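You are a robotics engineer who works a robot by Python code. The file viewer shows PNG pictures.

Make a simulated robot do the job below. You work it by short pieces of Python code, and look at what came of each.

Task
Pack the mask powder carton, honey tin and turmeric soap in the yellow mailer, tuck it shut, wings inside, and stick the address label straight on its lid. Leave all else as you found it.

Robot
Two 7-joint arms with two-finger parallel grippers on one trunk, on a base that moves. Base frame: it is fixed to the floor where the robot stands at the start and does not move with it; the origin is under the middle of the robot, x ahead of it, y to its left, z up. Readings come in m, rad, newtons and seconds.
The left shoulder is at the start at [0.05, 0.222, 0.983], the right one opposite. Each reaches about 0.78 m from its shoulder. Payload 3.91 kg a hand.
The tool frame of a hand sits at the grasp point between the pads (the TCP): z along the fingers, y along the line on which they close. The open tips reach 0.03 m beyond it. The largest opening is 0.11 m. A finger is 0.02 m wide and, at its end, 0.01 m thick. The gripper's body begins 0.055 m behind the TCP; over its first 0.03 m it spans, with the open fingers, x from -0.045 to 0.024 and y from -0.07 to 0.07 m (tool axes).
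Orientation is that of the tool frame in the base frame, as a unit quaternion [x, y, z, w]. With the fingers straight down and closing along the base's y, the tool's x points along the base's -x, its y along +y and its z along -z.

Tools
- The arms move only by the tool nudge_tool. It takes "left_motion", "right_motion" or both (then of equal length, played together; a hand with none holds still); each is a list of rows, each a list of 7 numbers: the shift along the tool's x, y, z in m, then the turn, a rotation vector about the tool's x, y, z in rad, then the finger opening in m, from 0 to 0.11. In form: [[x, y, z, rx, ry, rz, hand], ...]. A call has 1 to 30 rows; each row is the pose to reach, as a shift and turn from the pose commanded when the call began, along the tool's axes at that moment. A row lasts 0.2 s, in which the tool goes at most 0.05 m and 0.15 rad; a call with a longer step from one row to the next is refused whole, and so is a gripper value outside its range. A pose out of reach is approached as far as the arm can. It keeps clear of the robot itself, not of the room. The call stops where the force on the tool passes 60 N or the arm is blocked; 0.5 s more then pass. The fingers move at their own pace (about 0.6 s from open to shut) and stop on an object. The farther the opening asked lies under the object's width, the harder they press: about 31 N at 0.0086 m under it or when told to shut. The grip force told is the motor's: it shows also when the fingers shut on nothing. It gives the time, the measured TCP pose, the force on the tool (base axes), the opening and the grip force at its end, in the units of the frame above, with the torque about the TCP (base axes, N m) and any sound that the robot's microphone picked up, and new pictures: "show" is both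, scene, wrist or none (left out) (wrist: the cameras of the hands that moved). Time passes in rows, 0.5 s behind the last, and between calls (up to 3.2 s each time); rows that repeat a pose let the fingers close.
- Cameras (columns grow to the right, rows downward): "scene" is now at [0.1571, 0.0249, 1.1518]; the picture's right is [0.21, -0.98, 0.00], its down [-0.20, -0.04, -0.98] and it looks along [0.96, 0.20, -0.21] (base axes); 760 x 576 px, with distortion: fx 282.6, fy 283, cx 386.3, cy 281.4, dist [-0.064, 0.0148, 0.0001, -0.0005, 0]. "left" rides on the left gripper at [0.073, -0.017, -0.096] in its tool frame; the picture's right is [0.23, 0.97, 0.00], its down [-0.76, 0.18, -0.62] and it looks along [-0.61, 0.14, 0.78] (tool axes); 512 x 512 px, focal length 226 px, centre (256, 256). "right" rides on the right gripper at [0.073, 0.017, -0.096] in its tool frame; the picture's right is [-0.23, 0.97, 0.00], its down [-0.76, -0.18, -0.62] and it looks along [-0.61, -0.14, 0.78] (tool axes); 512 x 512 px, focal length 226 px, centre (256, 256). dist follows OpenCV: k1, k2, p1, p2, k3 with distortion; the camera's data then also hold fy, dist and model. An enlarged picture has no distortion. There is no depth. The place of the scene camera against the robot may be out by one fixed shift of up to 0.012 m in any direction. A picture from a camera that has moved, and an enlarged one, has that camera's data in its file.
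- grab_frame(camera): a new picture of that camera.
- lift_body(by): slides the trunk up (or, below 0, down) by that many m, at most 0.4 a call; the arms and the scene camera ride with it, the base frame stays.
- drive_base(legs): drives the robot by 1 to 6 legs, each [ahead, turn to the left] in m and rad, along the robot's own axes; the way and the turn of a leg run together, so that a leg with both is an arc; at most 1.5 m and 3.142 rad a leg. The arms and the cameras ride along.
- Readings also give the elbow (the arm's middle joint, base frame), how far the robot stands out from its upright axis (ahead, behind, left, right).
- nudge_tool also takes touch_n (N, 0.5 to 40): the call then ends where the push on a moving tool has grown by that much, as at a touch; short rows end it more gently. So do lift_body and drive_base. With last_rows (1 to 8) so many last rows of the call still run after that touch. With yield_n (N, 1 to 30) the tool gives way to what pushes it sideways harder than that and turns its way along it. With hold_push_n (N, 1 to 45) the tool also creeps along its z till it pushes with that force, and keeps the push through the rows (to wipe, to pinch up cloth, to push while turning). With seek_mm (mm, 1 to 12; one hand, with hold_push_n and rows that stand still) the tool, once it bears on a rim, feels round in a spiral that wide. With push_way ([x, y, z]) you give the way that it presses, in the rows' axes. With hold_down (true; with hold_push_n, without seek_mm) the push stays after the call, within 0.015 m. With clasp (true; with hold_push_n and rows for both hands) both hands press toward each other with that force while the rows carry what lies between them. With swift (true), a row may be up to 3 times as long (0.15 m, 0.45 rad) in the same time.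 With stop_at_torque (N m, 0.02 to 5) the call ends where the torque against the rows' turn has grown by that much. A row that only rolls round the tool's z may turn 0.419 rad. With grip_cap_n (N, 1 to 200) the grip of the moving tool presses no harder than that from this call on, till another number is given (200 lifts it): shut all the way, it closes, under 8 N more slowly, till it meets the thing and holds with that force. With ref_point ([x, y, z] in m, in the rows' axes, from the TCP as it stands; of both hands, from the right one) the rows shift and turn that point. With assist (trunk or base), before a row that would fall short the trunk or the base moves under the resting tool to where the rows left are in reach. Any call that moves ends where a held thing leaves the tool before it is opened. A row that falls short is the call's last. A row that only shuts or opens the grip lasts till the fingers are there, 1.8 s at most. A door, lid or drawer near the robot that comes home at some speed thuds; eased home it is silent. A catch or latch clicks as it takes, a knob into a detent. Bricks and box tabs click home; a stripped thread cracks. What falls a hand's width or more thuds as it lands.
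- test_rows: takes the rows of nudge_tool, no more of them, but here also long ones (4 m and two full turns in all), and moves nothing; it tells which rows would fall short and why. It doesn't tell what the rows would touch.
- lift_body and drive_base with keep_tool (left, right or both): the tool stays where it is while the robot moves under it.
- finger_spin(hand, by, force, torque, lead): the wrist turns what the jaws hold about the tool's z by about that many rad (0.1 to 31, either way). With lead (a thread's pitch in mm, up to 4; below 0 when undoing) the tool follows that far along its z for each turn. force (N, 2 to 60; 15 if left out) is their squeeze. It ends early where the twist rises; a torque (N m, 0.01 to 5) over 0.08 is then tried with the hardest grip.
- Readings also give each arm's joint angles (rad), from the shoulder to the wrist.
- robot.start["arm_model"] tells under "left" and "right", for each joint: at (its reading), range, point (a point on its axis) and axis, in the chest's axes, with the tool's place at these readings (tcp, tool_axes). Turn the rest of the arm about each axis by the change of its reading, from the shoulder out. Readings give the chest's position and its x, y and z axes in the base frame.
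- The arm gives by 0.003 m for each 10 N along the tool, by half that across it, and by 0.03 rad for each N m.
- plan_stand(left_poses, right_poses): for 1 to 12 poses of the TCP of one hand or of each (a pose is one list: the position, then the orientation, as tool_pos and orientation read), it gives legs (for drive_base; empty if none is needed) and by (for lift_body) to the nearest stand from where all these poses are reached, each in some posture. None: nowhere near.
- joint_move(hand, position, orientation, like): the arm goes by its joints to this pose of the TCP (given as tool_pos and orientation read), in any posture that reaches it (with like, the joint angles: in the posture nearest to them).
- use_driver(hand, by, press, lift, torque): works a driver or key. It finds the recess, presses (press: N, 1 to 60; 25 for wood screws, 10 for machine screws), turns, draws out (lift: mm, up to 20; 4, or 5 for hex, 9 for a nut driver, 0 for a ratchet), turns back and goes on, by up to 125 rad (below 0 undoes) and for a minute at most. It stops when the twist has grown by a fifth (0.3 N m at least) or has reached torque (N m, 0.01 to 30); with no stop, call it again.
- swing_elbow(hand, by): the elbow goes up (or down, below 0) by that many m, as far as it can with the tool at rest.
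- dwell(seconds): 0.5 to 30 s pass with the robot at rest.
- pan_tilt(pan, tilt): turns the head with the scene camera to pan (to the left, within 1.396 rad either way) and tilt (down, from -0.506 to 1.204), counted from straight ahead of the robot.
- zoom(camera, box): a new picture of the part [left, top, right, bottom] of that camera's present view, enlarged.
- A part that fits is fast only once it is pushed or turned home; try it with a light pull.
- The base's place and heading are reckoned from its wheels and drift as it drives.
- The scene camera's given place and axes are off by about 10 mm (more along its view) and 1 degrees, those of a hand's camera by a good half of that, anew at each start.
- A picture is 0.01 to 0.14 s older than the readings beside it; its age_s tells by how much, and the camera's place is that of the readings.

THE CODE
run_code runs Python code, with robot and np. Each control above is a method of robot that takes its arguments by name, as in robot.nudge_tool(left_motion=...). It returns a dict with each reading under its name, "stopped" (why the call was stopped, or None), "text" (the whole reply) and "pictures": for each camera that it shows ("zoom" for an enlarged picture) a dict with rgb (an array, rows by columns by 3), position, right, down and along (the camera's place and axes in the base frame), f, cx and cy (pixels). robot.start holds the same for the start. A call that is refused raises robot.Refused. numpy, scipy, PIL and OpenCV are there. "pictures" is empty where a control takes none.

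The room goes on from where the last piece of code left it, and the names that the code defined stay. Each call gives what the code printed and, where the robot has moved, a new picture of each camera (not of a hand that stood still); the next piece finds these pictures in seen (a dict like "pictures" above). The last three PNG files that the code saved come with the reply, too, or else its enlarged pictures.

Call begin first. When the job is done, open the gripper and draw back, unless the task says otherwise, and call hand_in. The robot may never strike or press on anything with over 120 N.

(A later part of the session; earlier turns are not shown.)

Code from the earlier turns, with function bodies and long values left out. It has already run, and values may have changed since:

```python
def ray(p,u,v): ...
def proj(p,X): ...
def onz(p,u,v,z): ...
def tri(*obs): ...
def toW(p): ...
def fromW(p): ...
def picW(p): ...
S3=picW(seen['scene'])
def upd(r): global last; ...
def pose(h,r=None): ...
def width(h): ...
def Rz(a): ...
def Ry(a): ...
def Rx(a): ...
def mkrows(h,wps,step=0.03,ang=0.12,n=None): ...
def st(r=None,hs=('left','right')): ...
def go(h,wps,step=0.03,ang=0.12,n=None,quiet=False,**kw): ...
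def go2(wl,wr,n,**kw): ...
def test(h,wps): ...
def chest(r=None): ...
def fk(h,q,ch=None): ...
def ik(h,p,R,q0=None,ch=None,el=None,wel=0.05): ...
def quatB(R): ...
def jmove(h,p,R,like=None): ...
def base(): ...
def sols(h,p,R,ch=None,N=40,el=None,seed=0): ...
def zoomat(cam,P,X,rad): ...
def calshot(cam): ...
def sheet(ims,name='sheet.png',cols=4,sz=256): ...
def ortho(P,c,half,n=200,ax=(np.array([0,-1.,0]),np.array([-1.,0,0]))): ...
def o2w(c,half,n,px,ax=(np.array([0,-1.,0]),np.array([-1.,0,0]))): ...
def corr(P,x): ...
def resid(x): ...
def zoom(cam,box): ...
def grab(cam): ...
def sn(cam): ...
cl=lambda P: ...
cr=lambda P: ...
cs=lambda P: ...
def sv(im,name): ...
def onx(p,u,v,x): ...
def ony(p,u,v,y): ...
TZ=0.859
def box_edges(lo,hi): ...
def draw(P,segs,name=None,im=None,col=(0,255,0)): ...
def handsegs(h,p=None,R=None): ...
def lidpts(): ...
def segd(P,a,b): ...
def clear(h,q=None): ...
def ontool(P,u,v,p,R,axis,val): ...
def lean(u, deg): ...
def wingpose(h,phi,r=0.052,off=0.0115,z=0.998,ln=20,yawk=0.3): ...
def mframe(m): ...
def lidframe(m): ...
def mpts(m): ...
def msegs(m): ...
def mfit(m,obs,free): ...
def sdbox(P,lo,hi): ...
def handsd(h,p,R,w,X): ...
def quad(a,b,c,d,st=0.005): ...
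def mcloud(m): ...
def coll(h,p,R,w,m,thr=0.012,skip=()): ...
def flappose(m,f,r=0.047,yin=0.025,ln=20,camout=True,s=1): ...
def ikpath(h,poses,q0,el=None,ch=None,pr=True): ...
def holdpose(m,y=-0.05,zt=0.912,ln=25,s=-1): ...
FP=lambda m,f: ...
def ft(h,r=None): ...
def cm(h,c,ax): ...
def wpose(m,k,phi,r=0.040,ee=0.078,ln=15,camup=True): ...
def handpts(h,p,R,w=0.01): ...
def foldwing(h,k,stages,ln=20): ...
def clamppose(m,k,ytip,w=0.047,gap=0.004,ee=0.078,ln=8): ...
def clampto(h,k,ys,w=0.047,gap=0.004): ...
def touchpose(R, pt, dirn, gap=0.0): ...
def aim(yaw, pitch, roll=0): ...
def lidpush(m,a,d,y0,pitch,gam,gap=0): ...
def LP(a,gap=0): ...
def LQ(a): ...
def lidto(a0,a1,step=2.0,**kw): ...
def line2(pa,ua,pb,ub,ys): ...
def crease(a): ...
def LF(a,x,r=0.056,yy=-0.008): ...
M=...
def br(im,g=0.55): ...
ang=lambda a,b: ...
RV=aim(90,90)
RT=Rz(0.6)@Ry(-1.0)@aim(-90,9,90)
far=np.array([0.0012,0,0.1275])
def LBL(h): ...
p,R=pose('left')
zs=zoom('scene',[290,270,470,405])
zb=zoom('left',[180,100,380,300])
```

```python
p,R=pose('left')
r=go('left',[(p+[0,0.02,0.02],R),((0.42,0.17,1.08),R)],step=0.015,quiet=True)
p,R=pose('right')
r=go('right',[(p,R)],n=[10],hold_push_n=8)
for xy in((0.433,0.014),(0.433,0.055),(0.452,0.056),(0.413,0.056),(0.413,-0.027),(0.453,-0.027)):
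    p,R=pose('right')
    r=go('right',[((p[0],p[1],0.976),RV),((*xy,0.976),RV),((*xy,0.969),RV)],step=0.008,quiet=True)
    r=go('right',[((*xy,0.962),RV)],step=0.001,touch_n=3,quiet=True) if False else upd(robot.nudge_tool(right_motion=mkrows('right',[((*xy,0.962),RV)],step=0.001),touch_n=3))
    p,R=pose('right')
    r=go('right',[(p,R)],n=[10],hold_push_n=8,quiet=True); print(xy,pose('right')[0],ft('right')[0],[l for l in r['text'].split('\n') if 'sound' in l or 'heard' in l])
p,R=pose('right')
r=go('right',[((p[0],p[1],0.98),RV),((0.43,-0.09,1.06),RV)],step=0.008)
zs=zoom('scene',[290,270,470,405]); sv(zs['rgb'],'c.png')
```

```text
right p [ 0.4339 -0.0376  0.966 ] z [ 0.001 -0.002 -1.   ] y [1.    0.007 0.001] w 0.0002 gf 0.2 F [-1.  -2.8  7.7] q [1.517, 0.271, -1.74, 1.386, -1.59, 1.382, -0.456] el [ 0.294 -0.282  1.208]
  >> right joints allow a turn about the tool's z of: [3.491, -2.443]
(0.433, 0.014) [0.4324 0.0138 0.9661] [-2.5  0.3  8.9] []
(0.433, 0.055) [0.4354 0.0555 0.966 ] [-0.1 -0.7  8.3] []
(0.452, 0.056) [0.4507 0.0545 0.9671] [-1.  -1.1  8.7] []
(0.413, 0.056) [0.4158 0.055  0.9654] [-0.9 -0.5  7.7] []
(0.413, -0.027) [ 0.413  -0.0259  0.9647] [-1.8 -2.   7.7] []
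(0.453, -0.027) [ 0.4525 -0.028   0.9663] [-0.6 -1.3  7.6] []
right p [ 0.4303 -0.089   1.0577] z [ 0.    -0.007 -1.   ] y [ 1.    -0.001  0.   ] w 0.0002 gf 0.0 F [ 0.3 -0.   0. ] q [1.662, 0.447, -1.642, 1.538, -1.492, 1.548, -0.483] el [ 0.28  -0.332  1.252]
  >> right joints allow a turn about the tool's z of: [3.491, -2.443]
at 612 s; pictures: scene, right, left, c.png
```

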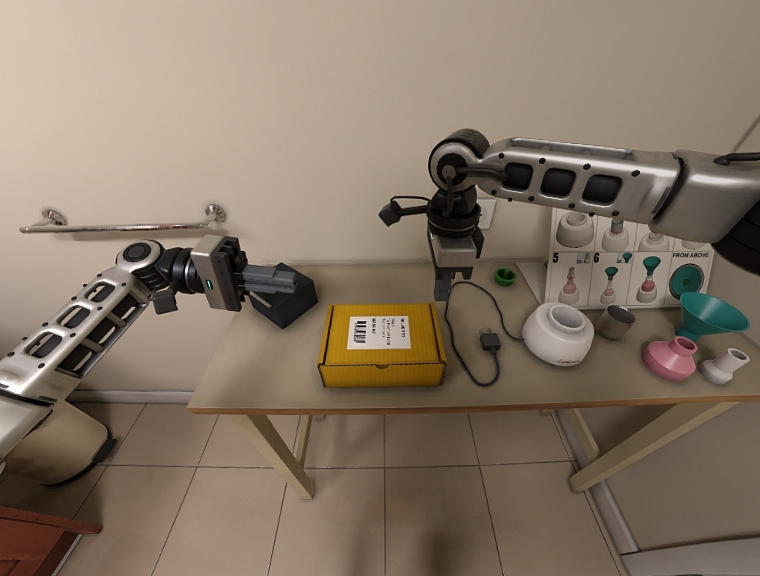

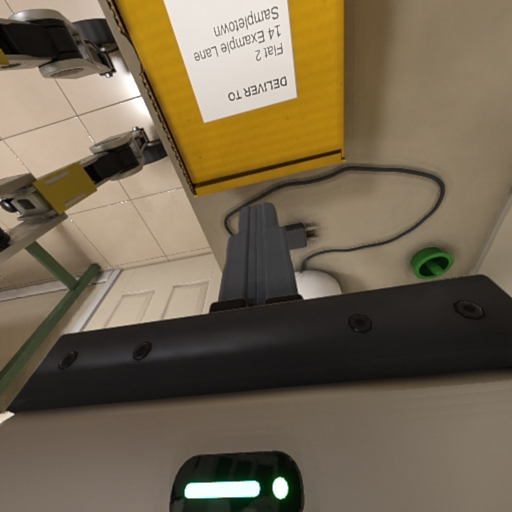

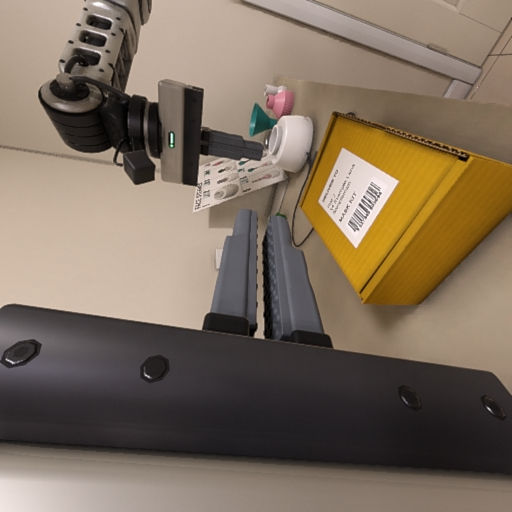

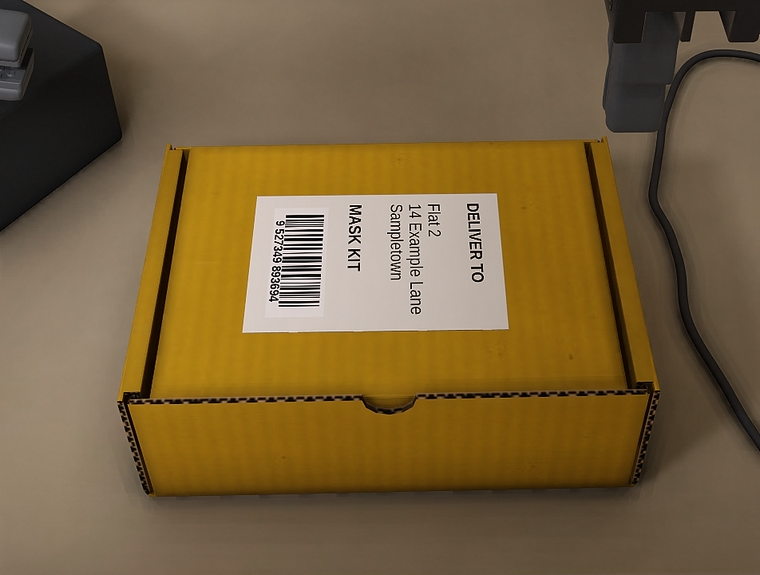

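```python
zs0=zs
RS=aim(-90,25,90)
pS,_=touchpose(RS,[0.434,0.1195,0.915],np.array([0,-1.,0]),gap=0.0015)
r=go('left',[(pS+[0,0.03,0.05],RS,0.0),(pS+[0,0.012,0],RS),(pS,RS)],step=0.01)
r=go('right',[((0.433,-0.02,0.99),RV),((0.433,-0.02,0.97),RV)],step=0.012,quiet=True)
r=go('right',[((0.433,-0.02,0.962),RV)],step=0.001,touch_n=3,quiet=True)
p,R=pose('right')
r=go('right',[(p,R),(p+[0,0.01,0],R)],n=[5,10],hold_push_n=4); print(ft('left'))
zs=zoom('scene',[290,270,470,405]); sv(zs['rgb'],'c.png')
```

```text
left p [0.434  0.1517 0.919 ] z [-0.005 -0.907 -0.42 ] y [ 0.     0.42  -0.908] w 0.0 gf 22.7 F [ 0.1 -0.5  0.9] q [0.607, 0.641, -0.672, 1.239, 1.976, -1.286, 0.049] el [0.154 0.39  1.036]
  >> left joints allow a turn about the tool's z of: [2.967, -3.142]
STOPPED: stopped in row 8 (right hand): the force on the tool changed by as much as was asked; the commanded pose now lies on the row's line, as far along as the tool got
right p [ 0.4344 -0.0206  0.966 ] z [ 0.001 -0.002 -1.   ] y [ 1.    -0.003  0.001] w 0.0002 gf 0.1 F [ 0.1 -0.7  0.1] q [1.501, 0.223, -1.712, 1.358, -1.606, 1.403, -0.428] el [ 0.295 -0.271  1.206]
  >> right joints allow a turn about the tool's z of: [3.491, -2.443] | stopped in row 8 (right hand): the force on the tool changed by as much as was asked; the commanded pose now lies on the row's line, as far along as the tool got
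right p [ 0.4331 -0.0117  0.9654] z [ 0.002 -0.003 -1.   ] y [ 1.    -0.003  0.002] w 0.0002 gf 0.0 F [ 0.6 -1.7  3.8] q [1.499, 0.194, -1.712, 1.332, -1.606, 1.407, -0.422] el [ 0.296 -0.261  1.203]
  >> right joints allow a turn about the tool's z of: [3.491, -2.443]
(array([0.4, 0.6, 1.1]), array([0.01, 0.02, 0.06]))
at 624 s; pictures: scene, right, left, c.png
```

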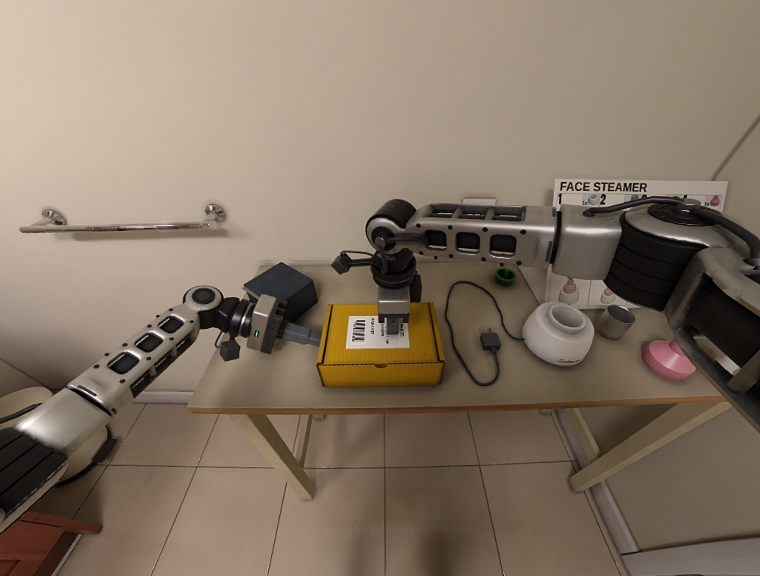

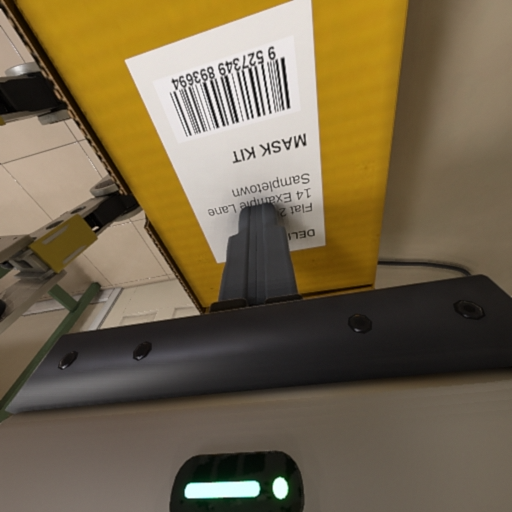

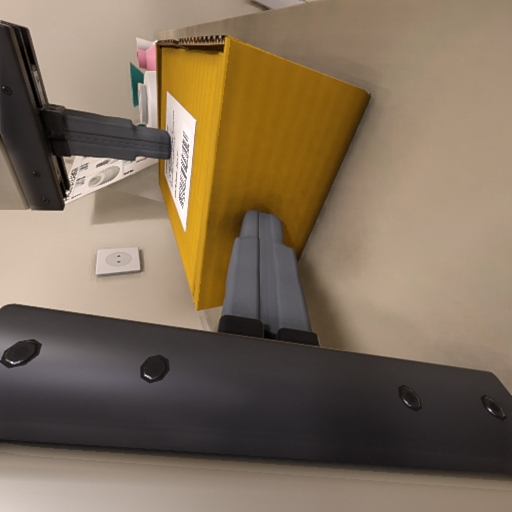

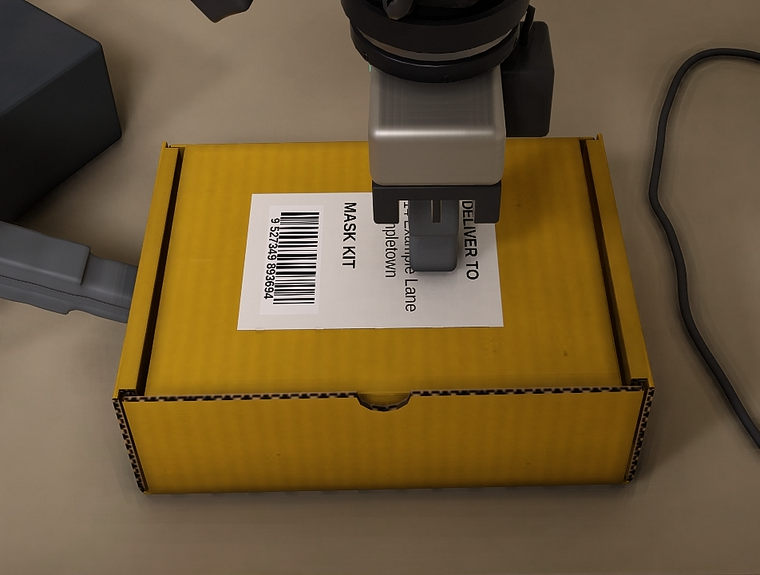

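```python
p,R=pose('right')
r=go('right',[(p,R),((p[0],0.058,p[2]),R)],n=[3,24],hold_push_n=5)
p,R=pose('right')
r=go('right',[((p[0],p[1],0.99),RV),((0.42,-0.05,1.10),RV),((0.36,-0.2,1.15),RV,0.08)],step=0.02)
p,R=pose('left')
r=go('left',[(p+[0,0.02,0.01],R),((0.42,0.18,1.08),R),((0.36,0.2,1.14),R,0.08)],step=0.02)
r=upd(robot.dwell(seconds=15))
zs=zoom('scene',[290,270,470,405]); sv(zs['rgb'],'c.png')
zf=zoom('scene',[190,160,760,450]); sv(zf['rgb'],'a.png')
# compare fixed things with the first views
Sf=grab('scene'); S0=cs(S3)
for n,a,b,z in(('green cap',(514,243),(505,276),0.875),('plug',(495,311),(491,341),0.875),('steamer',(577,290),(567,318),0.948),('dispenser',(281,297),(283,329),TZ),('cup',(635,286),(621,315),0.915)):
    print(n,onz(S0,*a,z),onz(Sf,*b,z))
```

```text
right p [0.4328 0.0585 0.9657] z [ 0.002 -0.003 -1.   ] y [ 1.    -0.003  0.002] w 0.0002 gf 0.0 F [-0.6 -3.3  4.1] q [1.484, -0.035, -1.7, 1.103, -1.597, 1.424, -0.419] el [ 0.3   -0.193  1.196]
  >> right joints allow a turn about the tool's z of: [3.316, -2.443]
right p [ 0.3606 -0.2006  1.1461] z [-0.001  0.012 -1.   ] y [ 1.     0.001 -0.001] w 0.0803 gf 0.1 F [-0.4  0.   0.5] q [1.78, 0.871, -1.468, 1.895, -1.349, 1.765, -0.517] el [ 0.202 -0.436  1.274]
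  >> right joints allow a turn about the tool's z of: [3.491, -2.443]
left p [0.3603 0.1986 1.1399] z [-0.003 -0.906 -0.424] y [-0.001  0.424 -0.906] w 0.0803 gf 0.1 F [-0.8 -0.4  0.1] q [0.667, 1.058, -0.428, 1.834, 2.22, -1.344, 0.559] el [0.112 0.478 1.12 ]
  >> left joints allow a turn about the tool's z of: [3.665, -2.618]
green cap [ 0.659  -0.3183  0.875 ] [ 0.6664 -0.3181  0.875 ]
plug [ 0.4546 -0.2166  0.875 ] [ 0.454  -0.2183  0.875 ]
steamer [ 0.4486 -0.348   0.948 ] [ 0.4498 -0.3507  0.948 ]
dispenser [0.5055 0.2303 0.859 ] [0.5045 0.2342 0.859 ]
cup [ 0.4843 -0.5073  0.915 ] [ 0.4846 -0.5053  0.915 ]
at 653 s; pictures: scene, right, left, c.png, a.png
```

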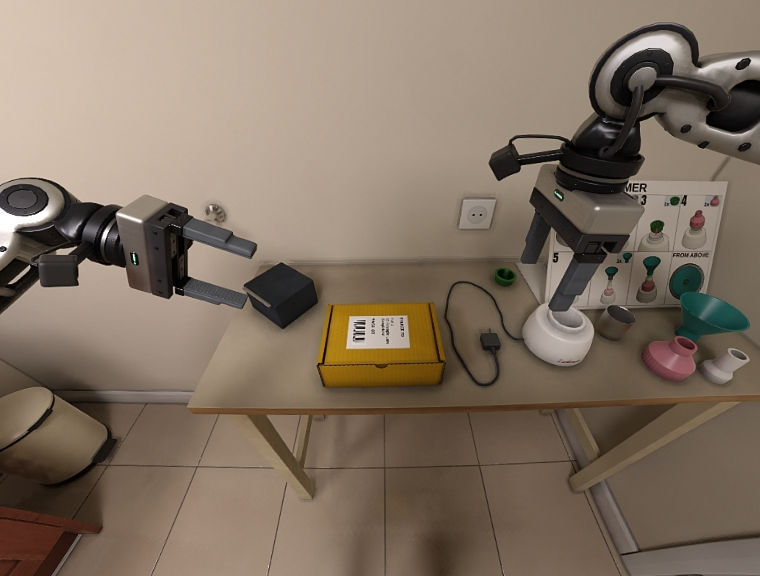

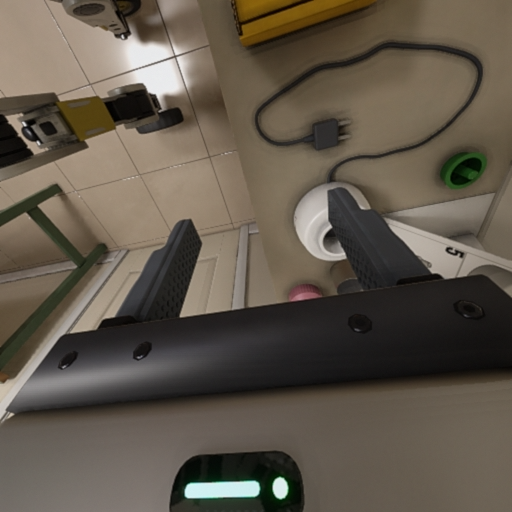

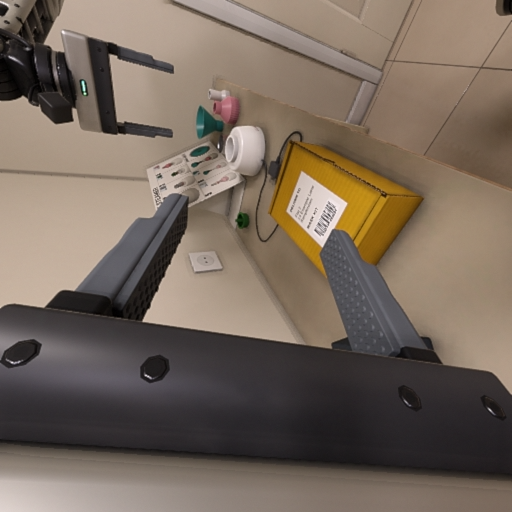

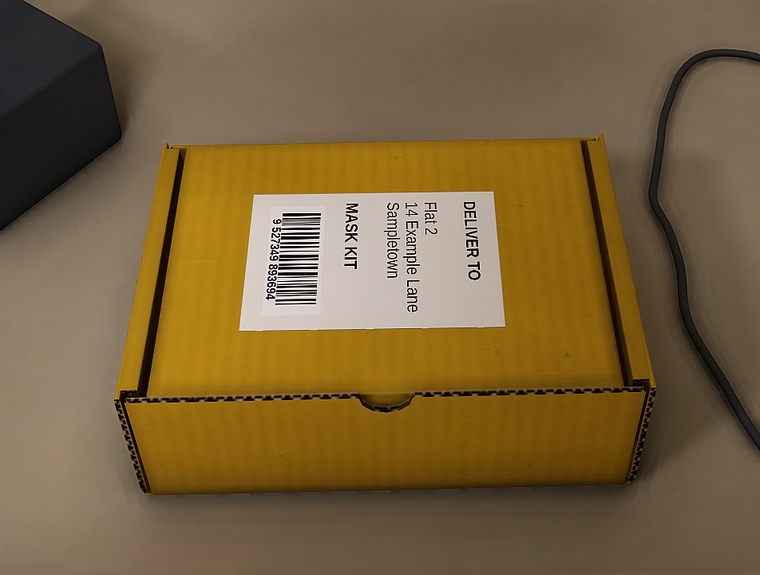

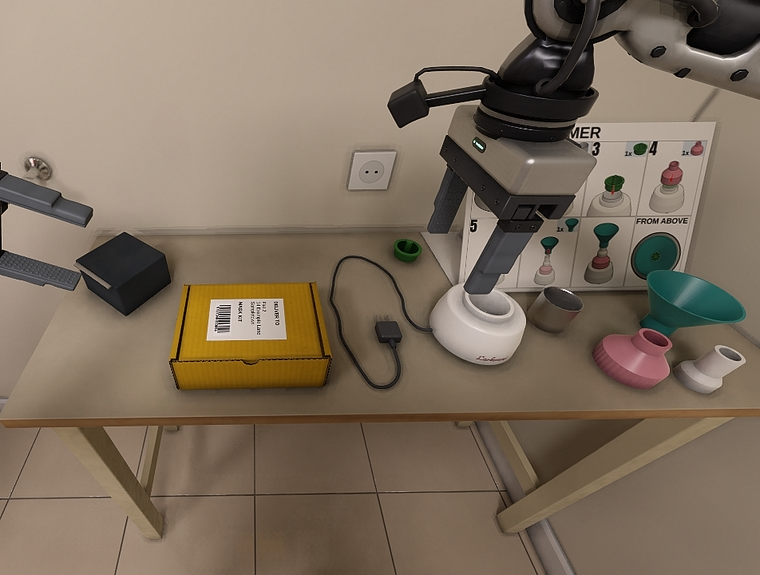

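```python
LC=np.array([onz(zs,*uv,0.9355) for uv in((254,195),(493,191),(505,326),(239,331))])
BC=np.array([onz(zs,*uv,0.937) for uv in((187,145),(580,139),(642,389),(127,402))])
print('label',ang(LC[1],LC[0]),ang(LC[2],LC[3]),'box',ang(BC[1],BC[0]),ang(BC[2],BC[3]))
print(LC,LC.mean(0),BC.mean(0))
```

```text
label 0.6615858748927553 0.696633064642037 box 0.5901145479547196 1.066507803025098
[[ 0.4726  0.0737  0.9355]
 [ 0.4739 -0.0404  0.9355]
 [ 0.3961 -0.0406  0.9355]
 [ 0.3947  0.0731  0.9355]] [0.4343 0.0164 0.9355] [0.4338 0.0111 0.937 ]
at 653 s; pictures: none, as the robot has not moved
```

Request:
hand_in()

```text
Handed in.
```

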